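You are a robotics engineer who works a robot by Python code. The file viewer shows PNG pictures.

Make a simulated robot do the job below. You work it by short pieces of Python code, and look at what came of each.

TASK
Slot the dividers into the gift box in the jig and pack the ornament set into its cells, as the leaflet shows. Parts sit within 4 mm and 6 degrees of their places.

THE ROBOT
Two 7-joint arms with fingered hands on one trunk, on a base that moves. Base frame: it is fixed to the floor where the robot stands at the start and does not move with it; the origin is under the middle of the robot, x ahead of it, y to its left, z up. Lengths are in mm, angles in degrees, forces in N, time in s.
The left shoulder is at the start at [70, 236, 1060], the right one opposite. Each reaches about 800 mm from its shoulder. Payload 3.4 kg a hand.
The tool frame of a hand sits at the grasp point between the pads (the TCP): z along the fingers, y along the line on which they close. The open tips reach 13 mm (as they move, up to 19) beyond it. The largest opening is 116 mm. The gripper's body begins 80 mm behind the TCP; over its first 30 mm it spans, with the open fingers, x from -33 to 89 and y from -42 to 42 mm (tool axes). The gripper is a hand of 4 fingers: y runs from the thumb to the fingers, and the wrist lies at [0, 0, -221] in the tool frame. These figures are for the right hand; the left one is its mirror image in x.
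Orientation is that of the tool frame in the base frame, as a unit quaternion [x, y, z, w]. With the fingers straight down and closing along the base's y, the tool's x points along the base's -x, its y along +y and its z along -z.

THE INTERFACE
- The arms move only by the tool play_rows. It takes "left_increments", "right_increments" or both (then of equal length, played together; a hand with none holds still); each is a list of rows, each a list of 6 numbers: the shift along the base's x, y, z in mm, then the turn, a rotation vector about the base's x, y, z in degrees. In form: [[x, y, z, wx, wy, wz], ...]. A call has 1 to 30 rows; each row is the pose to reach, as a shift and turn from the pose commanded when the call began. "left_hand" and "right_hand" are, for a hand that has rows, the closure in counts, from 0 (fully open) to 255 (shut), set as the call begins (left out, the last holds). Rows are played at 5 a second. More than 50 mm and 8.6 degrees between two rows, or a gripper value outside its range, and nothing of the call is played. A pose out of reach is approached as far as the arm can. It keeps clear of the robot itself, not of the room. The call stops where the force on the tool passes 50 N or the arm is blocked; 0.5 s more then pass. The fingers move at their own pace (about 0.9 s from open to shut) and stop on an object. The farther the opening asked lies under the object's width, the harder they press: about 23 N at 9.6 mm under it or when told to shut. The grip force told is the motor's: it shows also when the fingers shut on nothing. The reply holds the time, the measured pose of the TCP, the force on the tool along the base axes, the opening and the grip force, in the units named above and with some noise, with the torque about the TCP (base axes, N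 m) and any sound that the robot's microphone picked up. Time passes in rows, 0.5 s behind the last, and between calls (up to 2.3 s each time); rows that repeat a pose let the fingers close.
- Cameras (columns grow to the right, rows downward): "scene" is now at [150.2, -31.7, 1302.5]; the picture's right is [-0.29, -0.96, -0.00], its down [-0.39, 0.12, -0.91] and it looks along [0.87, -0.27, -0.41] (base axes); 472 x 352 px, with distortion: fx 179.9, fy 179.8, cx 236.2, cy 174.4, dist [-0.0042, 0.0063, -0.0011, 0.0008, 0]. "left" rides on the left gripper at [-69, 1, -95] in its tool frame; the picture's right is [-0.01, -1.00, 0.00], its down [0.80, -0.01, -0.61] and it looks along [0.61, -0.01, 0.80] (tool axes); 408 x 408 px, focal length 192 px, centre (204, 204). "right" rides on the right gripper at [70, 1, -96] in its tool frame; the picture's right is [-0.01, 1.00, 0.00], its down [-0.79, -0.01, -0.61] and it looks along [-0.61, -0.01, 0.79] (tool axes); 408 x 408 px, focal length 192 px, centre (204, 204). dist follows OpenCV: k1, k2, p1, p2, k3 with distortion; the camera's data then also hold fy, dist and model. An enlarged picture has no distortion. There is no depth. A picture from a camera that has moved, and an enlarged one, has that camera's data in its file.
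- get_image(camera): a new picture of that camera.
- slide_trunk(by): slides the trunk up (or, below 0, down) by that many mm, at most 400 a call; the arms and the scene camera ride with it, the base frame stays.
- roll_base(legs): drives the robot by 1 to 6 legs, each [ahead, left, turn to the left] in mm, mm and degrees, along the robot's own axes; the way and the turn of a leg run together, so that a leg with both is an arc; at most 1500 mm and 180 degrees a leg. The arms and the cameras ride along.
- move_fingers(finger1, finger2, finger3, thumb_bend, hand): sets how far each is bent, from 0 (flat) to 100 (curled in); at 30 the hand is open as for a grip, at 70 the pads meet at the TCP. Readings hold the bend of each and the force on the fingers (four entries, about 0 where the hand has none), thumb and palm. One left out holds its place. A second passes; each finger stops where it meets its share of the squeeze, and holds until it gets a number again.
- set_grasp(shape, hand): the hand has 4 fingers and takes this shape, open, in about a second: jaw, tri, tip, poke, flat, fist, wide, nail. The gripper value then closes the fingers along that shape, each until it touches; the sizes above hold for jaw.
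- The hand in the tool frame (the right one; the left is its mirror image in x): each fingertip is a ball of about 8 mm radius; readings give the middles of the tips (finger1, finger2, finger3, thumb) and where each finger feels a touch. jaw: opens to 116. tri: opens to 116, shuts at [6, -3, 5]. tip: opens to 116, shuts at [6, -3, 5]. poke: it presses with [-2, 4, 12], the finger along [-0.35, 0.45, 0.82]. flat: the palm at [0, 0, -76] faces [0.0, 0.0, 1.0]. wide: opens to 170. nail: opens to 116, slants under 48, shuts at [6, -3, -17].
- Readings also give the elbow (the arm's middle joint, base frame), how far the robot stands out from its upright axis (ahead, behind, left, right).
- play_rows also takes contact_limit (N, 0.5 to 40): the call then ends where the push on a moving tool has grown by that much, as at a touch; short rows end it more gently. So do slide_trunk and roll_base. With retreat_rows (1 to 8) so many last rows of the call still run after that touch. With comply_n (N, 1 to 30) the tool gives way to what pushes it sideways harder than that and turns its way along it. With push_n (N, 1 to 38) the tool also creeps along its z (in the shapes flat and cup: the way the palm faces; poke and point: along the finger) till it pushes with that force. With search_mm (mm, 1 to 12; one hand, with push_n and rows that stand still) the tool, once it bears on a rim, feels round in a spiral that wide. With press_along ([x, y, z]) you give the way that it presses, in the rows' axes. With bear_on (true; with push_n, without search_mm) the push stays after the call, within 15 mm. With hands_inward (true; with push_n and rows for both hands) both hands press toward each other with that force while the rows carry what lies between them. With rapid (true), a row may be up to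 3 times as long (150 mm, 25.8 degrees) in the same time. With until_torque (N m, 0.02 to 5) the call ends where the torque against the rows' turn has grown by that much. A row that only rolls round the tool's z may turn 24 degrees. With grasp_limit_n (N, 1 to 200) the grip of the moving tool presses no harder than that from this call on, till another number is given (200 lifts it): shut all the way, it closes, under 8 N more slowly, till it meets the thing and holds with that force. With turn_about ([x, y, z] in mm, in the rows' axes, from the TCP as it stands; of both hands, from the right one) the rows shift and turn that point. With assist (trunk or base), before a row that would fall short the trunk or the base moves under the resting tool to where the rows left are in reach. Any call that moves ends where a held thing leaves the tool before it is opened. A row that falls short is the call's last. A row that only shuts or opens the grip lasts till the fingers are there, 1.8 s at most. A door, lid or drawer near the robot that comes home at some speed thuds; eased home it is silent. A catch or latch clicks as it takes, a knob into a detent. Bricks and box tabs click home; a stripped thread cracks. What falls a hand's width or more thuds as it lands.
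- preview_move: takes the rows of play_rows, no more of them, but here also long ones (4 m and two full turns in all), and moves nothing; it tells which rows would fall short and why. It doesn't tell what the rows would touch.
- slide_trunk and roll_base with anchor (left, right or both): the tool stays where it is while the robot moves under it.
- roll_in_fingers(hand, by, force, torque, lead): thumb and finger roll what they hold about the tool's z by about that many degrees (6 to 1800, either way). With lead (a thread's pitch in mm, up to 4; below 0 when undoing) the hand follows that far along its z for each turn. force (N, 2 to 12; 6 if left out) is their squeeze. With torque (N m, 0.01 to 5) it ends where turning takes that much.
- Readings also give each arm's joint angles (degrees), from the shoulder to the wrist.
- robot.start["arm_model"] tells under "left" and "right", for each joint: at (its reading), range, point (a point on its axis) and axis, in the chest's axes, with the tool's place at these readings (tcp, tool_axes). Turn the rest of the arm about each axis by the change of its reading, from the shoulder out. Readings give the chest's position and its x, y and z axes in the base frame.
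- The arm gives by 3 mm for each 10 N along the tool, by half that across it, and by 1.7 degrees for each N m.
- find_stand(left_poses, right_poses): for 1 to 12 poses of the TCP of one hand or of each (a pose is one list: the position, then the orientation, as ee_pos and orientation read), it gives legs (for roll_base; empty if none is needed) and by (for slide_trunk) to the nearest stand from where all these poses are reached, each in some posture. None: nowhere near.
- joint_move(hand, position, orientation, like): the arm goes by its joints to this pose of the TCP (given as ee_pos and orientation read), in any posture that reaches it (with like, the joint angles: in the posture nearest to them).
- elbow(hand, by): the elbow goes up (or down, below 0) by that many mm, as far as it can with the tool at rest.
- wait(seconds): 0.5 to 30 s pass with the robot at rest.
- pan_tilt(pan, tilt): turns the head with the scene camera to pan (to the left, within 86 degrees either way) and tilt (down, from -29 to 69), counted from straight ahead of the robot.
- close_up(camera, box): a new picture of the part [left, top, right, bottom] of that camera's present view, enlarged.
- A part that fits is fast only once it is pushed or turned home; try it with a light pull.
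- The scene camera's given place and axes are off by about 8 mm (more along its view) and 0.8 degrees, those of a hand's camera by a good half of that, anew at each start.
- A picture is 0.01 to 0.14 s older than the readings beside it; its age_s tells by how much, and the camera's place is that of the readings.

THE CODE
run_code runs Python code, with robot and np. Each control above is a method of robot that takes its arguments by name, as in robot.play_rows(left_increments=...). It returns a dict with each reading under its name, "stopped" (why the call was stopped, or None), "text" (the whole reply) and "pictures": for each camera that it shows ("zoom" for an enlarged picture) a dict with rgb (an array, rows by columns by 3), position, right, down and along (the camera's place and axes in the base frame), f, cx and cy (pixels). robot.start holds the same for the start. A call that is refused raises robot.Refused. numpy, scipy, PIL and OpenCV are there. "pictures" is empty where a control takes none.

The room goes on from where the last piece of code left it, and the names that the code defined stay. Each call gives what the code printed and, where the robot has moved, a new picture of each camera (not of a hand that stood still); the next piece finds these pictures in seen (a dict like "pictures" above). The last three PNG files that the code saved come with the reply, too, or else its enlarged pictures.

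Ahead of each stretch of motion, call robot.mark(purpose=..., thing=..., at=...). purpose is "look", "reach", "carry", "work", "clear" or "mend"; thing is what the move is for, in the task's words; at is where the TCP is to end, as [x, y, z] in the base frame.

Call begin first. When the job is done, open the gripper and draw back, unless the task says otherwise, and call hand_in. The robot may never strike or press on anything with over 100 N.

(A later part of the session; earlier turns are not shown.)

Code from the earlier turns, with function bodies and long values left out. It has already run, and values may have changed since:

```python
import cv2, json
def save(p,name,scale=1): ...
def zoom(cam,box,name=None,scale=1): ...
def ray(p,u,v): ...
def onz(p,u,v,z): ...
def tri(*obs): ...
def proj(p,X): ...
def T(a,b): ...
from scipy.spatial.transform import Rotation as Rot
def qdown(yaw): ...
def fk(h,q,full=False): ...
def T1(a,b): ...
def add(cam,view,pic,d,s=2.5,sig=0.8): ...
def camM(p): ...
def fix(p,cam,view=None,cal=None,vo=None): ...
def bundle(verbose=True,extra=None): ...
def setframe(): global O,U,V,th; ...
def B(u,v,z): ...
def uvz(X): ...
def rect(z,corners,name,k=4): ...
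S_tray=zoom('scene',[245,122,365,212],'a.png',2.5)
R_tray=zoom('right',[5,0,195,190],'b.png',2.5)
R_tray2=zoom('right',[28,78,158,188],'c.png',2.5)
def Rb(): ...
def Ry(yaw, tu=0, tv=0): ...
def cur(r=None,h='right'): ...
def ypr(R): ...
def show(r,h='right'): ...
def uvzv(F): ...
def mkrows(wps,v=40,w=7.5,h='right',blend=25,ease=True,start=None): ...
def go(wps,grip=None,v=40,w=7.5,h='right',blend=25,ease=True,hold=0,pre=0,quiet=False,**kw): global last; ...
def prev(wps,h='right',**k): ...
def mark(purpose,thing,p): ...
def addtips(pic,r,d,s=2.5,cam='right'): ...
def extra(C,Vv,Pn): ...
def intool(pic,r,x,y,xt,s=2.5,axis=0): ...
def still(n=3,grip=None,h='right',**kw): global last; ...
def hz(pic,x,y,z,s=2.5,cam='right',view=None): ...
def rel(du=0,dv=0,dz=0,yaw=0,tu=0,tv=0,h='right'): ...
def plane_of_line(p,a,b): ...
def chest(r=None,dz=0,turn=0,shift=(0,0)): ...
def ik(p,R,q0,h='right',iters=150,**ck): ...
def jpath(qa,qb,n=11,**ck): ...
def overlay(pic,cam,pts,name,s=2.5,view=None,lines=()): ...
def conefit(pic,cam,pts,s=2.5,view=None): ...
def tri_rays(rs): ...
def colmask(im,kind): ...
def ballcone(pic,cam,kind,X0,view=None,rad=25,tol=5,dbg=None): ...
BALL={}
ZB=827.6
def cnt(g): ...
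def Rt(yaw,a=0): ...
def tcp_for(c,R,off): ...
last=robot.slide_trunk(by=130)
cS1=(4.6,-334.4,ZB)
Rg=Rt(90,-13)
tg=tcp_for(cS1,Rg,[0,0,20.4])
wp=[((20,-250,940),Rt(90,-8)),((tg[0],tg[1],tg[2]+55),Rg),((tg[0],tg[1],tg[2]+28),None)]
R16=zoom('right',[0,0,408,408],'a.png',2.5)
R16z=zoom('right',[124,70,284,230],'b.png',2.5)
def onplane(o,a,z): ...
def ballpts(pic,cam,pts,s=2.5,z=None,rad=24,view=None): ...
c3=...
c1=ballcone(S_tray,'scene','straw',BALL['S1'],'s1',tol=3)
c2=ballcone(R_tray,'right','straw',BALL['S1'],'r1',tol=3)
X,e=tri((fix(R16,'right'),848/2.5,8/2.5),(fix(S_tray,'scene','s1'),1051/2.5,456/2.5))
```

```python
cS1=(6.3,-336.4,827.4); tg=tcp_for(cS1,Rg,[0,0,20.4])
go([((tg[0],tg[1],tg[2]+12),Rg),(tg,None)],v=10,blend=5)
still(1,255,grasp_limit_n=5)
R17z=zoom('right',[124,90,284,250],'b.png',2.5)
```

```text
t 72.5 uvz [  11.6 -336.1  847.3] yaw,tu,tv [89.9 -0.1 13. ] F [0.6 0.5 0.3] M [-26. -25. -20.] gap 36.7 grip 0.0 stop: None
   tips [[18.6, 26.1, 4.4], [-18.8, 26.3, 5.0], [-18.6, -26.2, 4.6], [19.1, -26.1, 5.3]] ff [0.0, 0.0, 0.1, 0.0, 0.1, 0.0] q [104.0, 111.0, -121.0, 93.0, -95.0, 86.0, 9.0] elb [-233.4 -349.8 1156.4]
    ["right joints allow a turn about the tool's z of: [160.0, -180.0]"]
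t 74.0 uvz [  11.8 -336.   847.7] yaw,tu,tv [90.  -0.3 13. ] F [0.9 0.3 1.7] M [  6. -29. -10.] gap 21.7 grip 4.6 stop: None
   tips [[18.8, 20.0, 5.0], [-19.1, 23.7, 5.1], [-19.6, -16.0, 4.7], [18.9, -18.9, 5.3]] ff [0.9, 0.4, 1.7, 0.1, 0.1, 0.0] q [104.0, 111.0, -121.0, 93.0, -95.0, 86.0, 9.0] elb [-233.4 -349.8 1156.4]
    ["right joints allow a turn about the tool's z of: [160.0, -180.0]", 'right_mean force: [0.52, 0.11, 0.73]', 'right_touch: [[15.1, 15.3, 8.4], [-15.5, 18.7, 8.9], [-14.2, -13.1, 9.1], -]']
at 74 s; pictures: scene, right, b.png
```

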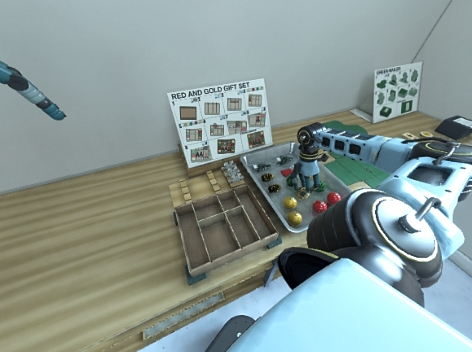

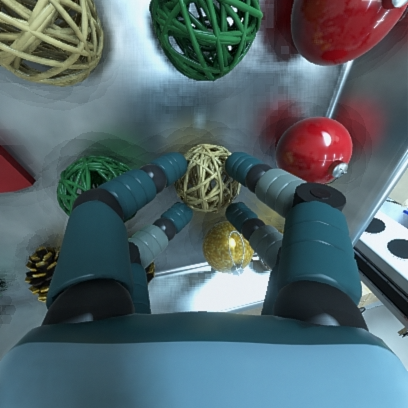

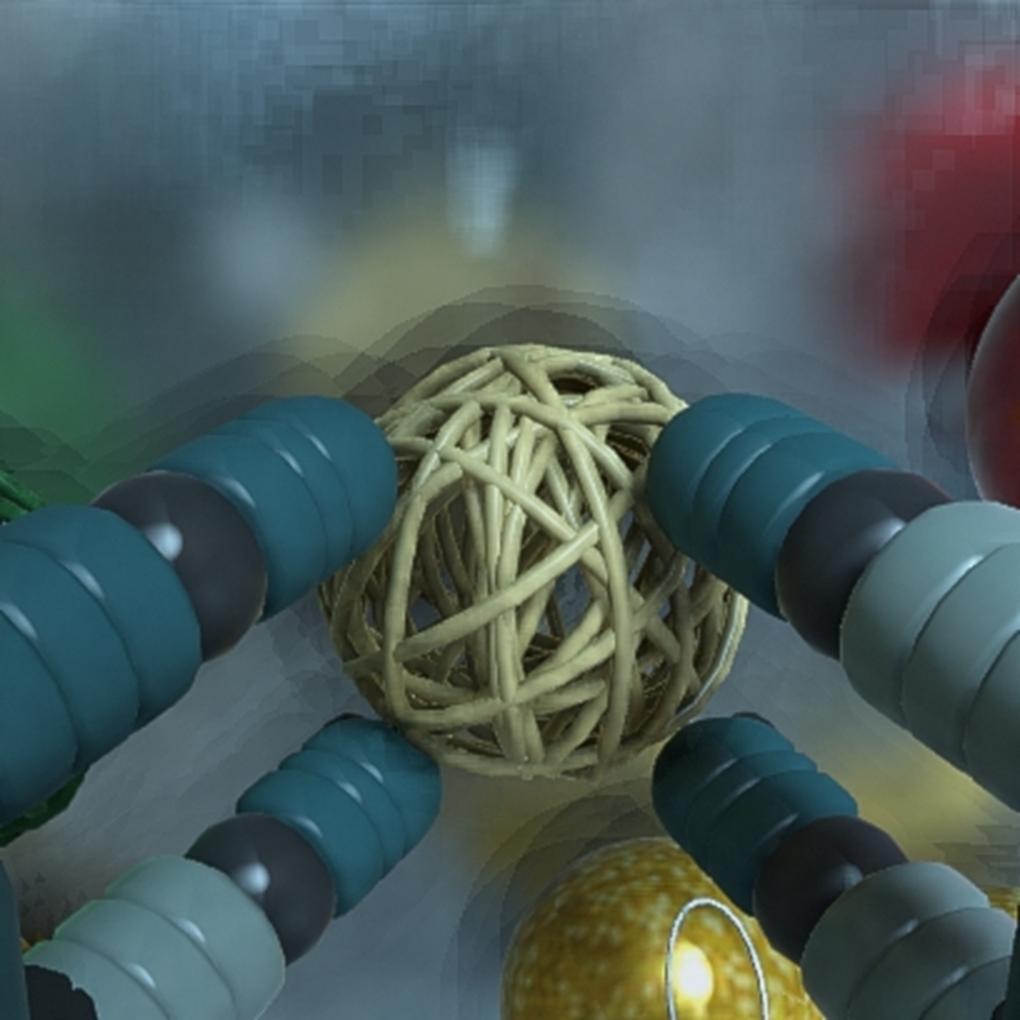

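```python
r=robot.get_image(camera='right'); print(r.keys(), r['text'])
last=robot.wait(seconds=0.5); show(last)
R17z=zoom('right',[124,90,284,250],'b.png',2.5)
```

```text
dict_keys(['stopped', 'text', 'taken', 'pictures']) taken
t 74.7 uvz [  11.7 -335.5  847.7] yaw,tu,tv [90.  -0.4 13.1] F [-0.5 -0.3  2.8] M [-54.  71.  10.] gap 19.7 grip 5.2 stop: None
   tips [[18.7, 18.2, 3.7], [-18.6, 19.0, 4.2], [-19.2, -16.5, 4.3], [18.3, -14.4, 3.3]] ff [5.7, 3.2, 4.6, 0.1, 2.2, 0.0] q [104.0, 111.0, -121.0, 93.0, -95.0, 86.0, 9.0] elb [-233.4 -349.8 1156.4]
    ['right_mean force: [0.0, 0.67, 2.25]', 'right_touch: [[14.2, 15.9, 10.1], [-14.2, 18.4, 11.6], [-13.6, -16.7, 12.0], [13.7, -13.8, 11.2]]']
at 75 s; pictures: scene, b.png
```

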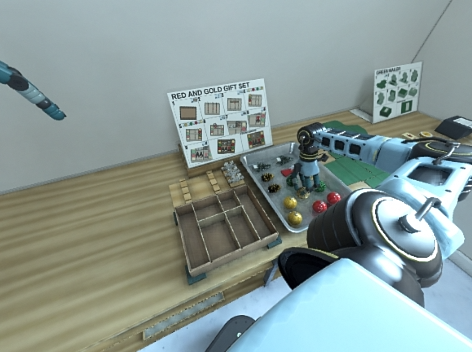

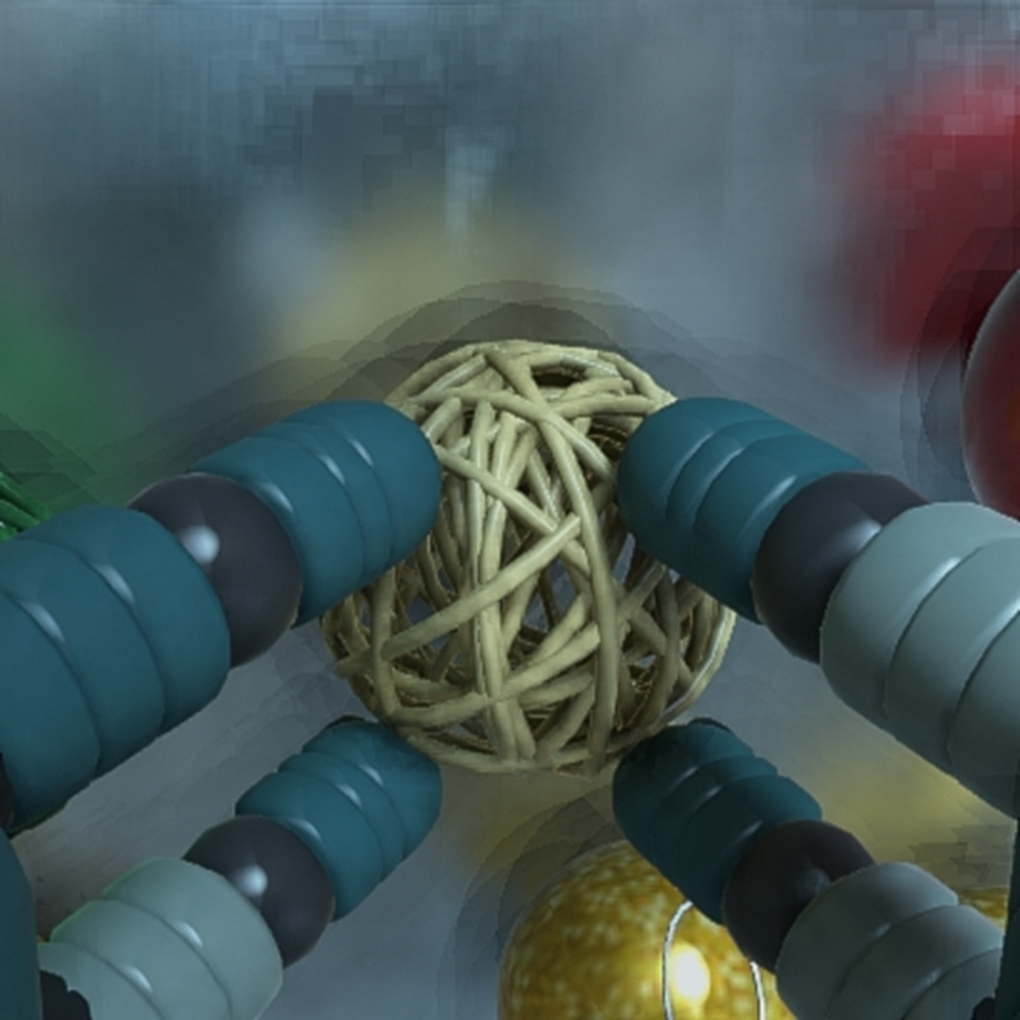

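```python
cT=(-79.5,110.7,827.8); tp=tcp_for(cT,Rg,[0,0,22])
mark('carry','straw ball',tp)
go([rel(0,0,18)],v=5)
R18z=zoom('right',[124,90,284,250],'b.png',2.5)
```

```text
t 76.0 uvz [  12.7 -336.9  856.7] yaw,tu,tv [90.1 -0.2 13.1] F [-0.1 -0.1 -0.4] M [  4. -20. -30.] gap 11.9 grip 5.1 stop: stopped in row 5 (right hand): the held thing left the tool; the commanded pose is now the measured one
   tips [[19.0, 7.8, 2.6], [-19.0, 10.7, 1.9], [-19.1, -5.7, 1.5], [19.3, -9.8, 2.6]] ff [0.1, 0.0, 0.1, 0.0, 0.0, 0.0] q [108.0, 112.0, -121.0, 94.0, -96.0, 89.0, 9.0] elb [-235.9 -352.  1149.1]
    ["right joints allow a turn about the tool's z of: [160.0, -180.0]", 'stopped in row 5 (right hand): the held thing left the tool; the commanded pose is now the measured one']
at 76 s; pictures: scene, right, b.png
```

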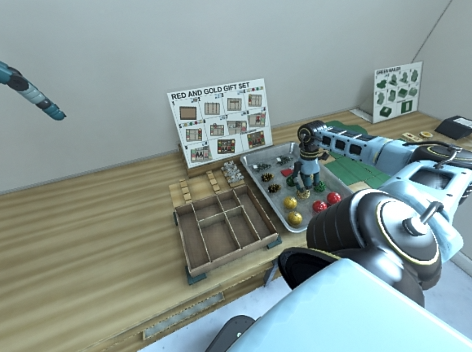

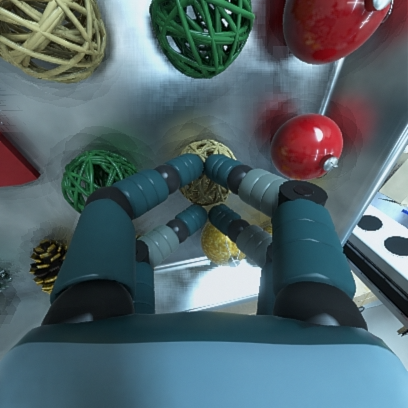

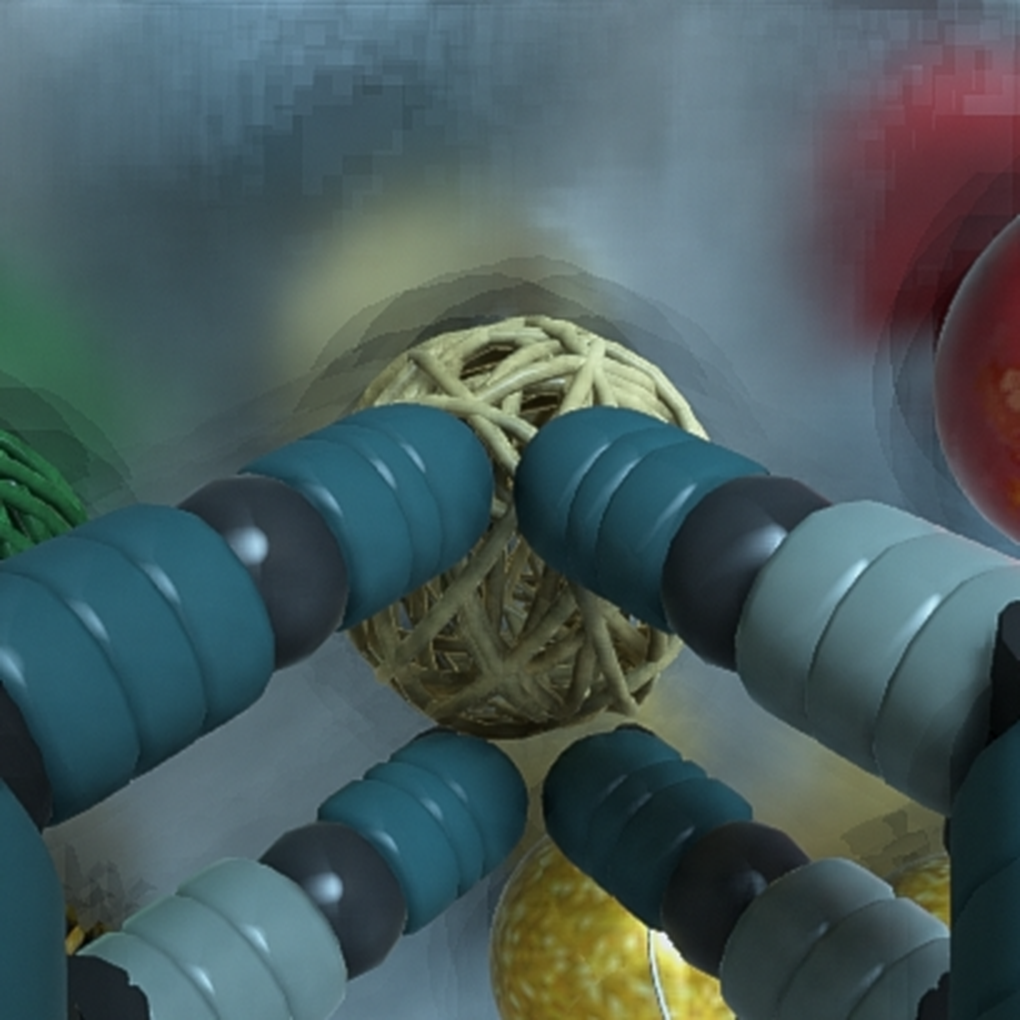

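```python
X,_=ballpts(R18z,'right',[(362,392),(420,343),(530,315),(630,355),(700,425),(680,660),(620,712),(520,737),(430,715),(355,630)])
c=uvz(X); Rg=Ry(90); tg=tcp_for(c,Rg,[0,0,14.2])
mark('mend','straw ball',tg)
go([((tg[0],tg[1],tg[2]+16),Rg)],grip=cnt(43),v=10,w=5,pre=1)
R19z=zoom('right',[124,90,284,250],'b.png',2.5)
```

```text
onZ [   4.6 -337.   827.6] r 23.5 | byR [   4.  -335.7  825.2]
t 79.5 uvz [   3.1 -335.2  857.4] yaw,tu,tv [89.9 -0.   0.2] F [-0.4 -0.1  0. ] M [-20.  -4. -10.] gap 43.0 grip 0.1 stop: None
   tips [[19.4, 28.6, 5.1], [-19.6, 29.8, 4.8], [-19.4, -29.1, 5.1], [18.9, -30.1, 5.0]] ff [0.1, 0.0, 0.1, 0.2, 0.0, 0.1] q [106.0, 126.0, -117.0, 106.0, -103.0, 80.0, 8.0] elb [-297.5 -350.2 1138.6]
    ["right joints allow a turn about the tool's z of: [180.0, -180.0]"]
at 80 s; pictures: scene, right, b.png
```

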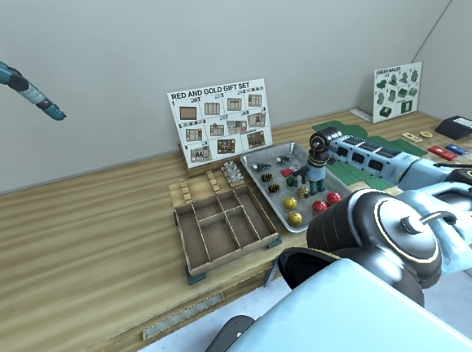

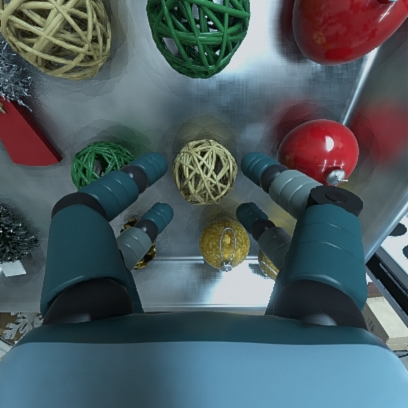

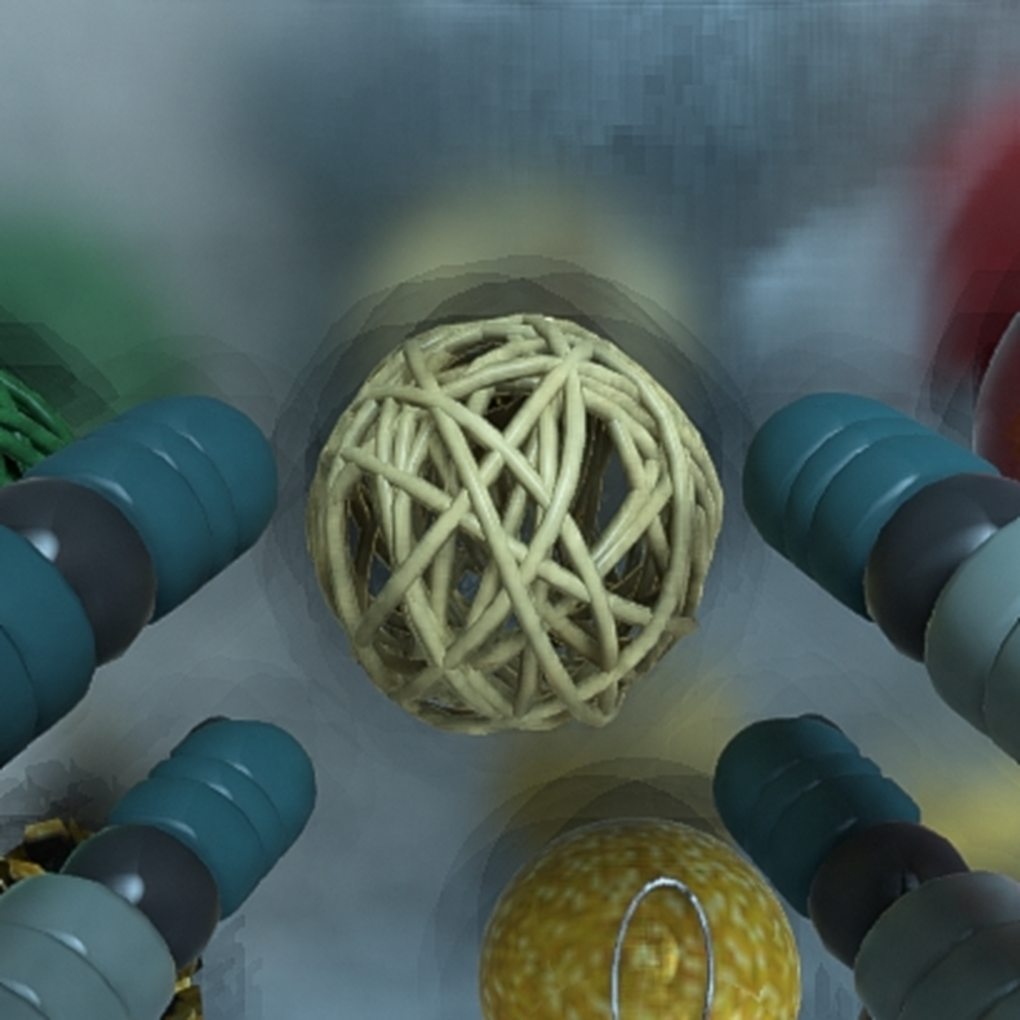

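```python
ZB=826.5
X,_=ballpts(R19z,'right',[(306,520),(325,440),(375,365),(450,325),(530,314),(610,340),(685,410),(722,500),(700,610),(610,722),(490,734),(400,705),(335,620)])
c=uvz(X); tg=tcp_for(c,Rg,[0,0,13.5])
go([((tg[0],tg[1],tg[2]+6),Rg),(tg,None)],v=8,blend=3)
still(6,255,grasp_limit_n=3)
```

```text
onZ [   4.2 -336.8  826.5] r 24.0 | byR [   4.2 -336.9  826.7]
t 80.7 uvz [   5.1 -336.9  839.7] yaw,tu,tv [90.1 -0.1 -0.3] F [-0.1  0.6  0. ] M [  4.  31. -30.] gap 43.0 grip 0.1 stop: None
   tips [[19.4, 28.6, 5.1], [-19.6, 29.8, 4.8], [-19.4, -29.1, 5.1], [18.9, -30.1, 5.0]] ff [0.1, 0.0, 0.0, 0.0, 0.0, 0.0] q [108.0, 126.0, -121.0, 105.0, -104.0, 77.0, 8.0] elb [-293.5 -349.6 1133.3]
    ["right joints allow a turn about the tool's z of: [180.0, -180.0]"]
t 82.9 uvz [   4.8 -336.9  839.8] yaw,tu,tv [90.1 -0.1 -0.3] F [-0.2 -1.3 -0.7] M [-4. 20. 20.] gap 27.7 grip 3.3 stop: None
   tips [[19.1, 20.6, 3.8], [-19.1, 23.3, 4.9], [-19.2, -23.1, 4.7], [19.2, -21.1, 5.5]] ff [2.4, 3.1, 3.0, 0.1, 2.2, 0.0] q [108.0, 126.0, -121.0, 105.0, -105.0, 77.0, 8.0] elb [-296.3 -349.9 1136.4]
    ["right joints allow a turn about the tool's z of: [180.0, -180.0]", 'right_mean force: [0.13, 0.04, 0.48]', 'right_touch: [[14.0, 16.5, 5.7], [-15.5, 18.4, 6.4], [-15.7, -17.7, 8.0], [14.3, -16.7, 7.0]]']
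at 83 s; pictures: scene, right
```

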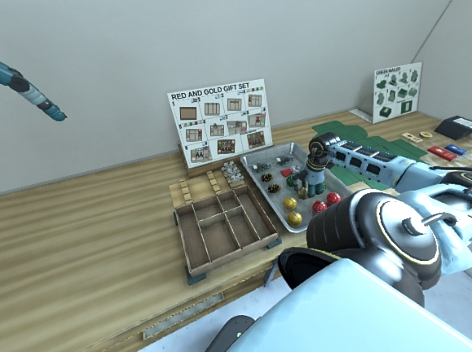

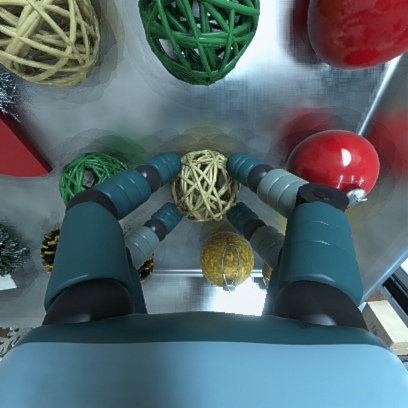

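```python
R20=zoom('right',[124,90,284,250],'a.png',2.5)
mark('carry','straw ball',(-79.5,110.7,862))
go([rel(0,0,22)],v=7)
R21=zoom('right',[124,90,284,250],'b.png',2.5)
```

```text
t 84.3 uvz [   3.5 -337.4  860.9] yaw,tu,tv [90.1 -0.1 -0.3] F [ 0.6  0.3 -0.4] M [18. 14. 20.] gap 27.8 grip 3.1 stop: None
   tips [[19.2, 20.0, 3.9], [-19.2, 22.7, 4.1], [-19.2, -23.1, 4.7], [19.2, -21.1, 5.5]] ff [2.0, 2.7, 2.5, 0.0, 1.8, 0.0] q [107.0, 126.0, -116.0, 107.0, -103.0, 80.0, 8.0] elb [-300.  -350.3 1140.1]
    ["right joints allow a turn about the tool's z of: [180.0, -180.0]", 'right_touch: [[13.8, 16.4, 5.2], [-14.8, 17.9, 6.9], [-16.3, -18.6, 7.2], [15.4, -16.1, 7.5]]']
at 84 s; pictures: scene, right, a.png, b.png
```

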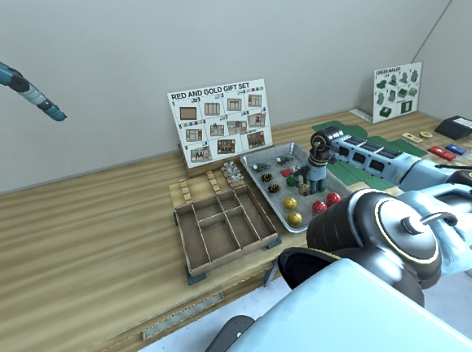

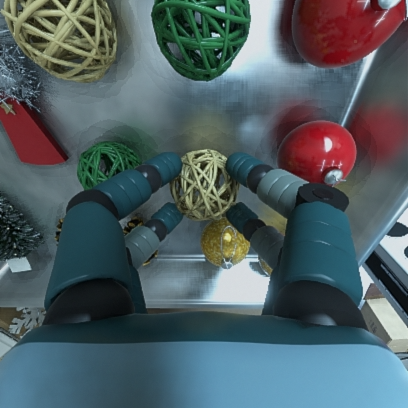

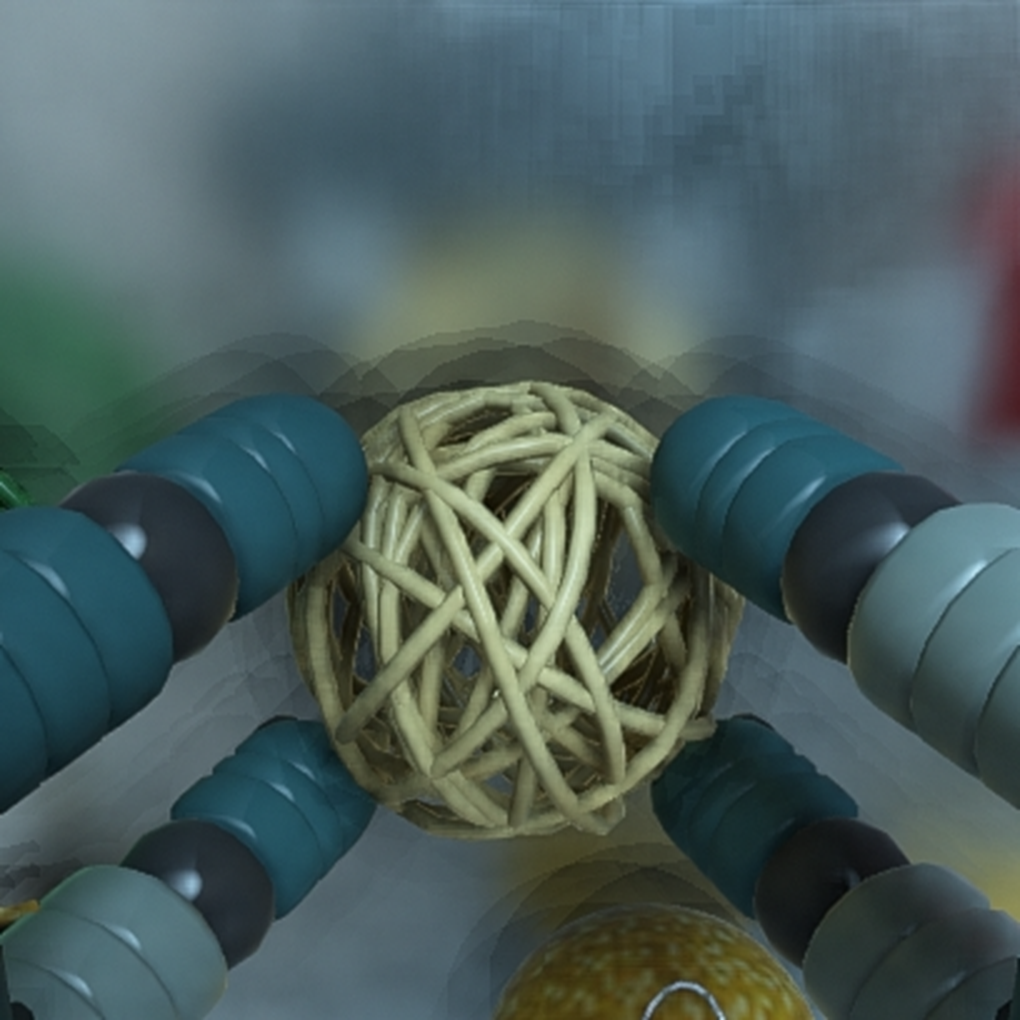

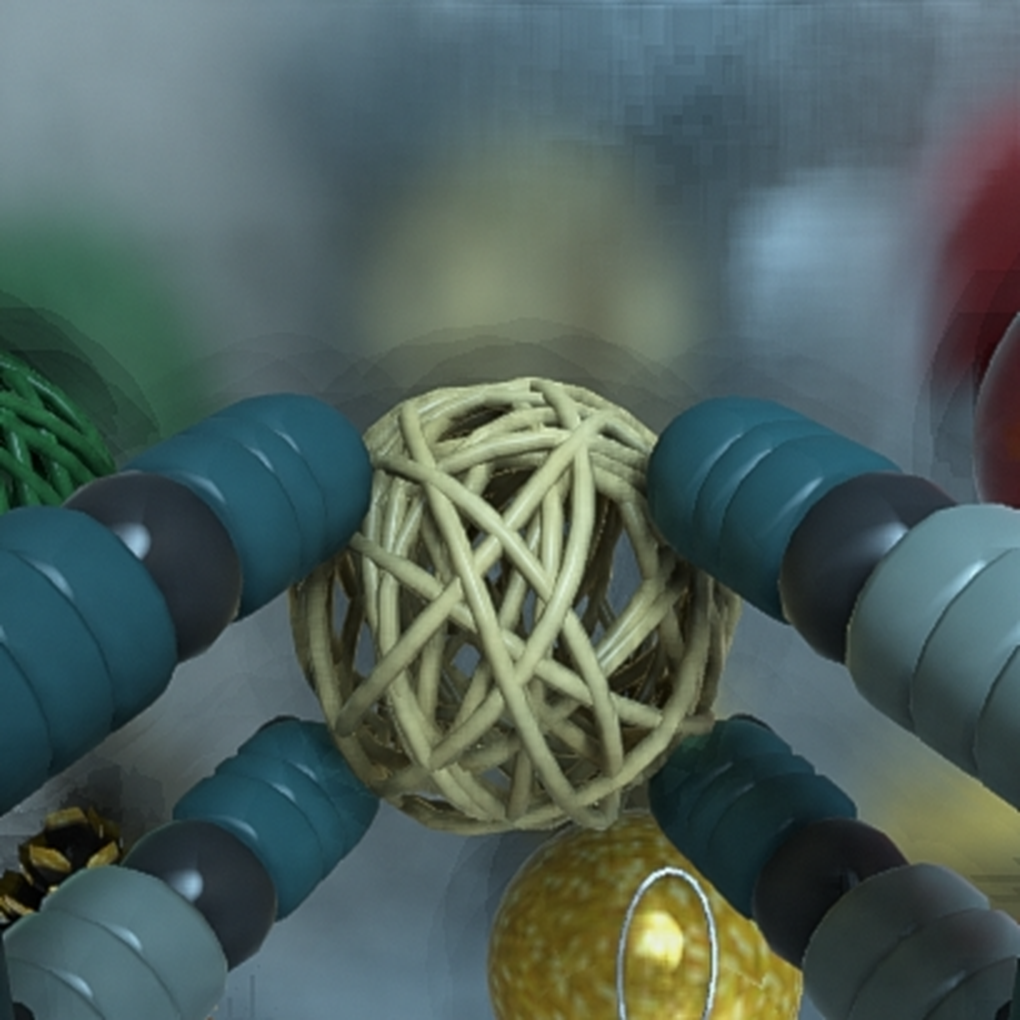

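```python
R22=zoom('right',[124,90,284,250])
def shift(a,b,box=(160,180,260,300)):
    g=lambda p:cv2.cvtColor(np.asarray(p['rgb']).astype(np.uint8),cv2.COLOR_RGB2GRAY)[box[1]:box[3],box[0]:box[2]].astype(np.float32)
    return cv2.phaseCorrelate(g(a),g(b),cv2.createHanningWindow((box[2]-box[0],box[3]-box[1]),cv2.CV_32F))
print(shift(R20,R21),shift(R21,R22))
if abs(shift(R21,R22)[0][1])<1.5:
    p=uvz(cur()[0])
    go([((p[0],p[1],905),None),((-75,90,905),Ry(90)),((-79,110.7,893),None),((-79,110.7,880),None)],v=40,blend=15)
    R23=zoom('right',[124,90,284,250]); print(shift(R22,R23))
    R23f=zoom('right',[0,0,408,408],'a.png',2.5); last23=last
    S23=zoom('scene',[165,215,245,295],'b.png',2.5)
```

```text
((-0.6687191938159955, -3.0708970602059154), 0.894858578046163) ((0.013823761775853427, 0.012132807926626299), 0.9963324233690898)
t 86.4 uvz [ -31.5 -141.   906. ] yaw,tu,tv [89.9 -0.2 -0.3] F [ 0.7 -0.9  0.7] M [120.  13.  10.] gap 21.9 grip 0.2 stop: stopped in row 9 (right hand): the held thing left the tool; the commanded pose is now the measured one
   tips [[18.7, 19.2, 3.6], [-19.5, 16.1, 3.7], [-19.2, -15.5, 4.6], [19.2, -20.5, 5.8]] ff [0.0, 0.0, 0.1, 0.1, 0.0, 0.0] q [107.0, 116.0, -118.0, 139.0, -105.0, 88.0, 50.0] elb [-253.7 -352.8 1148.7]
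    ["right joints allow a turn about the tool's z of: [120.0, -220.0]", 'stopped in row 9 (right hand): the held thing left the tool; the commanded pose is now the measured one']
((24.16148731019476, -1.6993268643367614), 0.06517241509755453)
at 87 s; pictures: scene, right, a.png, b.png
```

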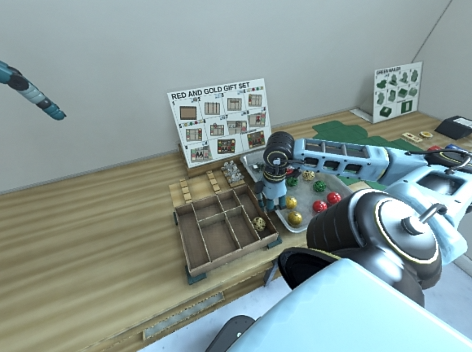

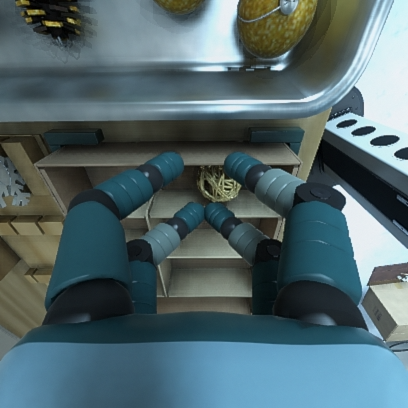

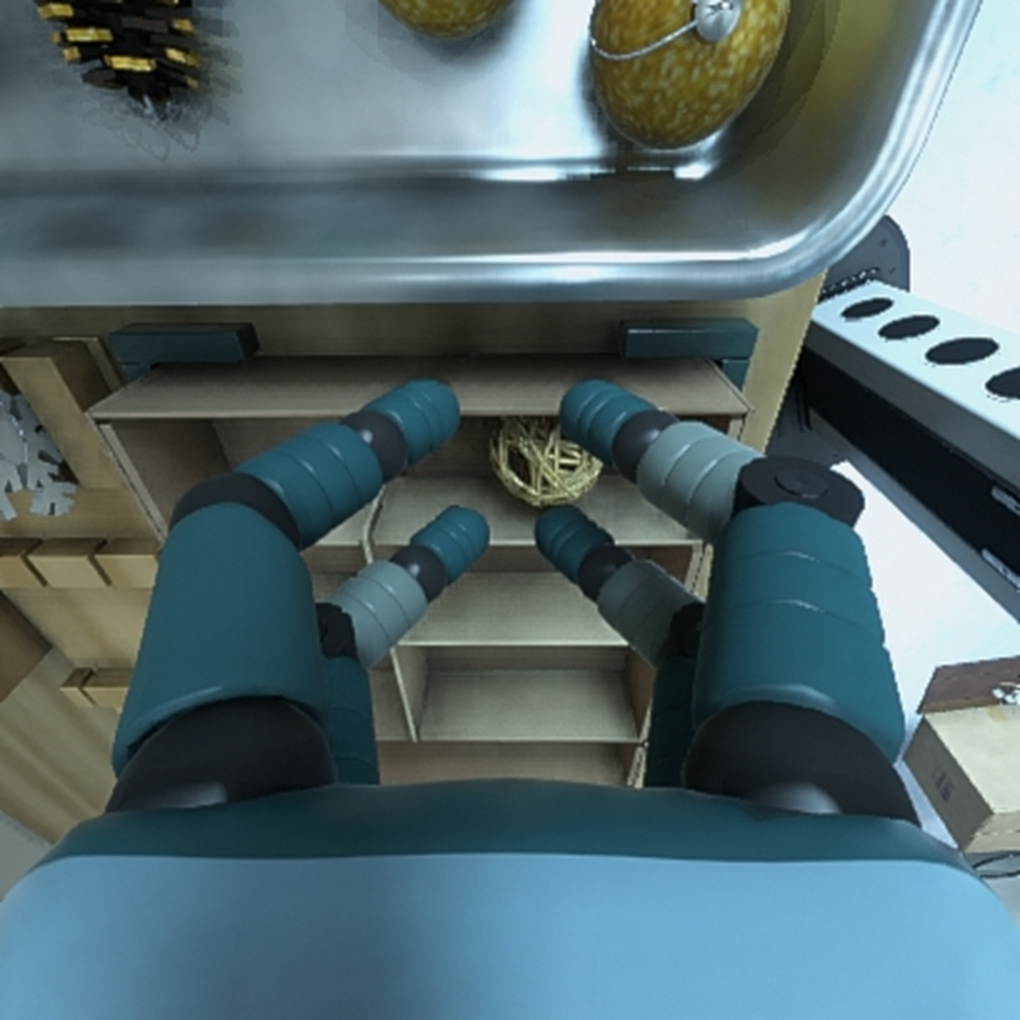

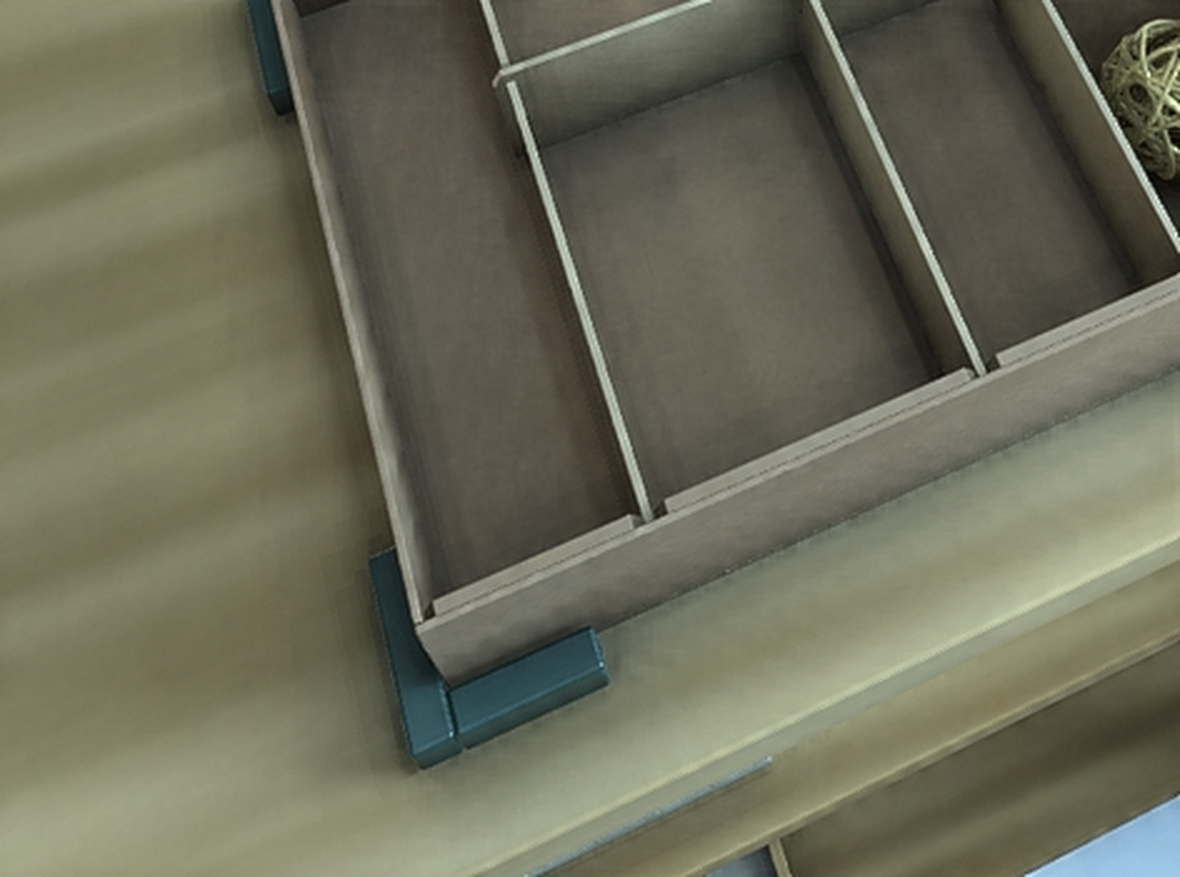

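```python
def T2(a,b,pa=None,pb=None):
    X,e=tri((fix(S_tray,'scene','s1'),a[0]/2.5,a[1]/2.5),(fix(R_tray2,'right','r1'),b[0]/2.5,b[1]/2.5)); return uvz(X),e
for n,a,b in [('head',(600,221),(137,287)),('skirt far',(411,253),(479,479)),('skirt near',(463,308),(491,342)),('star',(525,243),(300,349)),('tinsel',(560,235),(228,312)),
 ('cone1 tip',(421,405),(730,281)),('cone1 base',(281,437),(948,371)),('cone2 tip',(336,299),(672,515)),('cone2 base',(204,325),(884,592)),
 ('treeR tip',(544,144),(72,484)),('treeL tip',(308,206),(541,657)),
 ('cubeR a',(363,119),(388,689)),('cubeR b',(397,118),(326,659)),('cubeR c',(416,148),(338,598)),('cubeR d',(382,152),(401,627)),
 ('cubeL a',(105,186),(829,846)),('cubeL b',(141,184),(773,819)),('cubeL c',(161,217),(791,762)),('cubeL d',(125,221),(847,792))]:
    print(n,*T2(a,b))
S24=zoom('scene',[235,195,295,250],'a.png',2.5)
```

```text
head [ 140.6 -418.1  815.9] [0.1, 0.1]
skirt far [ 158.3 -336.5  811. ] [0.3, 0.3]
skirt near [ 120.6 -336.4  809.8] [0.6, 0.6]
star [ 139.8 -379.3  816.3] [0.5, 0.5]
tinsel [ 137.6 -395.6  817.1] [0.9, 0.9]
cone1 tip [  77.  -281.5  814. ] [2.1, 2.1]
cone1 base [  76.4 -222.3  818.6] [1.0, 1.0]
cone2 tip [ 143.2 -286.5  814.6] [2.1, 2.1]
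cone2 base [ 138.8 -224.4  823.7] [0.3, 0.3]
treeR tip [ 208.8 -444.3  805.2] [0.1, 0.1]
treeL tip [ 207.1 -317.1  808.1] [0.0, 0.0]
cubeR a [ 215.  -343.7  840.4] [0.2, 0.2]
cubeR b [ 215.3 -362.1  836.1] [0.1, 0.1]
cubeR c [ 198.  -361.4  831.6] [0.4, 0.4]
cubeR d [ 198.4 -343.9  833.9] [0.4, 0.4]
cubeL a [ 215.5 -219.8  840. ] [0.3, 0.3]
cubeL b [ 216.5 -237.8  835.2] [0.5, 0.5]
cubeL c [ 197.5 -237.   831.6] [0.5, 0.5]
cubeL d [ 198.1 -219.7  834.6] [0.3, 0.3]
at 88 s; pictures: a.png
```

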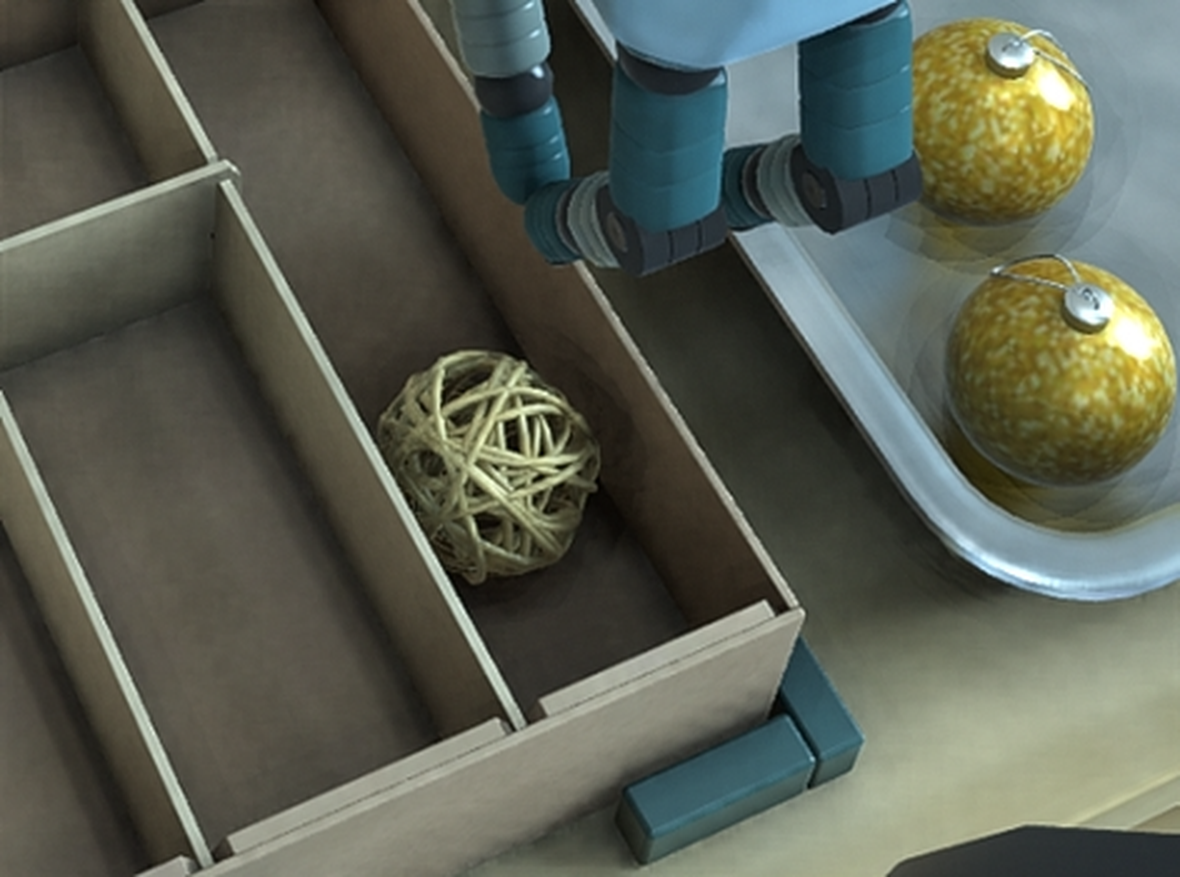

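```python
Rg=Ry(90); c=(75.5,-420,ZB); tg=tcp_for(c,Rg,[0,0,3])
mark('reach','straw ball',tg)
go([((60,-400,895),Rg),((tg[0],tg[1],885),None),((tg[0],tg[1],862),None)],grip=cnt(42),v=40,blend=15)
R25z=zoom('right',[124,90,284,250],'b.png',2.5)
```

```text
t 90.6 uvz [  75.7 -421.   860.2] yaw,tu,tv [90.1 -0.3  0.1] F [1.4 0.6 0.3] M [12. -8.  0.] gap 41.8 grip 0.0 stop: None
   tips [[18.5, 29.2, 4.2], [-18.8, 28.9, 3.7], [-18.9, -28.7, 4.6], [19.2, -28.8, 5.7]] ff [0.0, 0.1, 0.0, 0.1, 0.0, 0.1] q [107.0, 108.0, -120.0, 73.0, -92.0, 76.0, -8.0] elb [-214.  -345.1 1157.9]
    ["right joints allow a turn about the tool's z of: [180.0, -160.0]"]
at 91 s; pictures: scene, right, b.png
```

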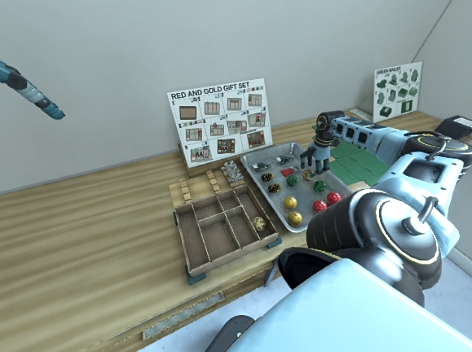

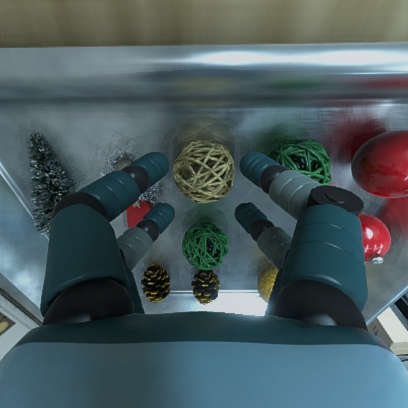

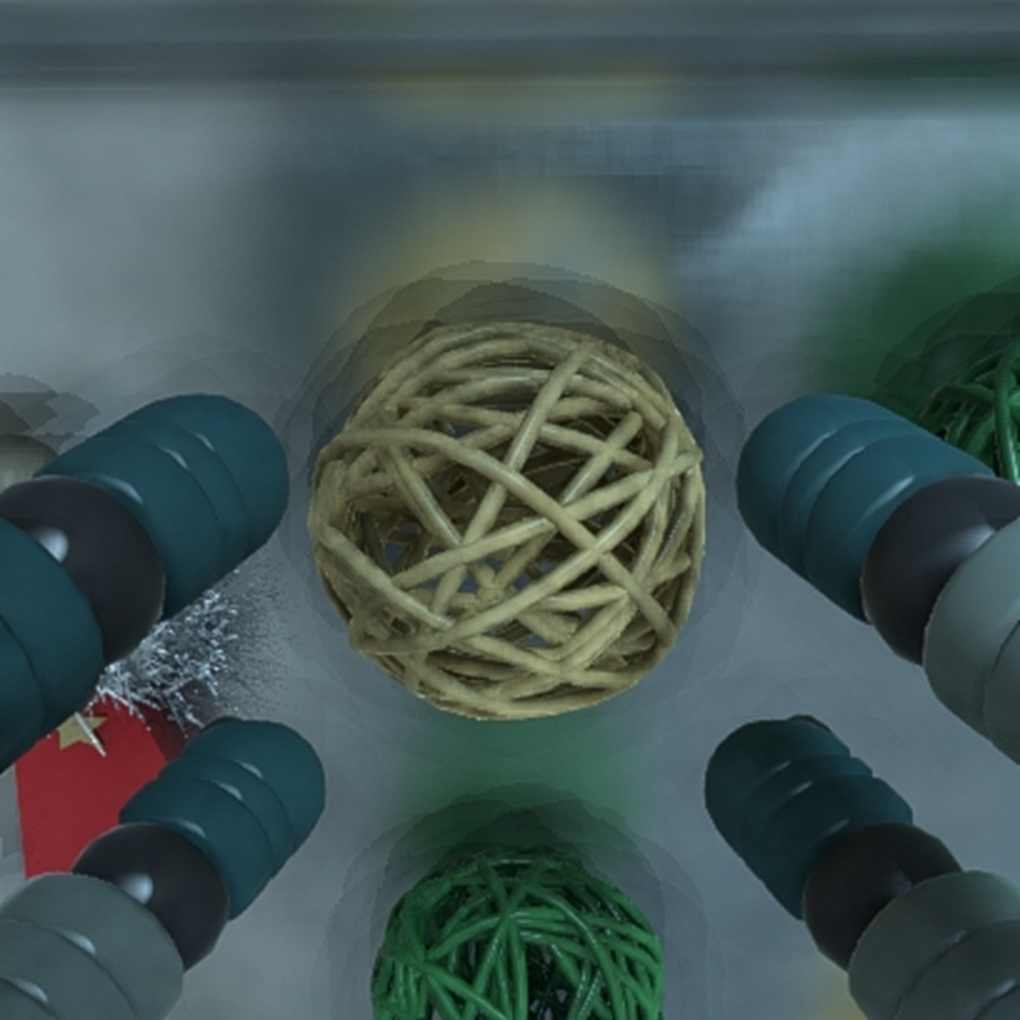

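```python
X,_=ballpts(R25z,'right',[(308,515),(322,450),(385,365),(450,328),(520,321),(600,338),(665,390),(703,465),(705,550),(675,640),(600,700),(510,719),(420,700),(352,648)])
c=uvz(X); tg=tcp_for(c,Rg,[0,0,2.3])
go([((tg[0],tg[1],tg[2]+20),Rg),(tg,None)],v=12,blend=3)
still(5,255,grasp_limit_n=3)
R26=zoom('right',[124,110,284,270],'a.png',2.5)
mark('carry','straw ball',(-79.5,110.7,862))
go([rel(0,0,22)],v=8)
R27=zoom('right',[124,110,284,270],'b.png',2.5); print(shift(R26,R27))
```

```text
onZ [  77.5 -420.1  826.5] r 24.0 | byR [  77.5 -420.1  826.6]
t 92.1 uvz [  77.5 -419.6  829.7] yaw,tu,tv [90.1  0.  -0. ] F [-0.4 -0.3 -0.8] M [-18. -14. -40.] gap 41.8 grip 0.0 stop: None
   tips [[18.5, 29.2, 4.2], [-18.8, 28.9, 3.7], [-18.9, -28.7, 4.6], [19.2, -28.8, 5.7]] ff [0.1, 0.0, 0.0, 0.0, 0.0, 0.0] q [111.0, 105.0, -130.0, 70.0, -88.0, 70.0, -10.0] elb [-201.9 -344.2 1156.2]
    ["right joints allow a turn about the tool's z of: [180.0, -160.0]"]
t 93.9 uvz [  77.3 -419.5  829.4] yaw,tu,tv [89.9  0.2 -0.1] F [ 0.   0.5 -0.9] M [ 25. -26. -70.] gap 32.1 grip 2.8 stop: None
   tips [[19.4, 24.0, 5.0], [-19.5, 23.8, 4.8], [-18.5, -23.3, 4.8], [19.8, -23.7, 3.8]] ff [2.3, 2.6, 2.1, 0.1, 2.9, 0.0] q [111.0, 105.0, -130.0, 70.0, -88.0, 70.0, -9.0] elb [-201.9 -344.2 1156.2]
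    ["right joints allow a turn about the tool's z of: [180.0, -160.0]", 'right_mean force: [0.11, -0.08, 0.07]', 'right_touch: [[14.9, 19.1, 2.1], [-15.0, 18.7, 4.1], [-13.5, -19.3, 4.5], [15.6, -18.5, 4.0]]']
t 95.3 uvz [  78.8 -420.1  852.8] yaw,tu,tv [89.9  0.2 -0.1] F [-0.5 -0.3  0.4] M [  9. -49. -20.] gap 32.1 grip 2.7 stop: None
   tips [[19.4, 24.0, 5.0], [-19.5, 23.8, 4.8], [-18.5, -23.3, 4.8], [19.8, -23.7, 3.8]] ff [2.3, 2.6, 2.2, 0.1, 2.8, 0.0] q [110.0, 107.0, -123.0, 72.0, -91.0, 74.0, -9.0] elb [-210.4 -348.9 1155.7]
    ["right joints allow a turn about the tool's z of: [180.0, -160.0]", 'right_touch: [[16.3, 19.2, 3.2], [-15.0, 19.5, 3.7], [-13.6, -19.2, 5.4], [16.1, -17.9, 3.4]]']
((-0.02141208093962632, 0.05174647102662533), 0.9859761731624603)
at 95 s; pictures: scene, right, a.png, b.png
```

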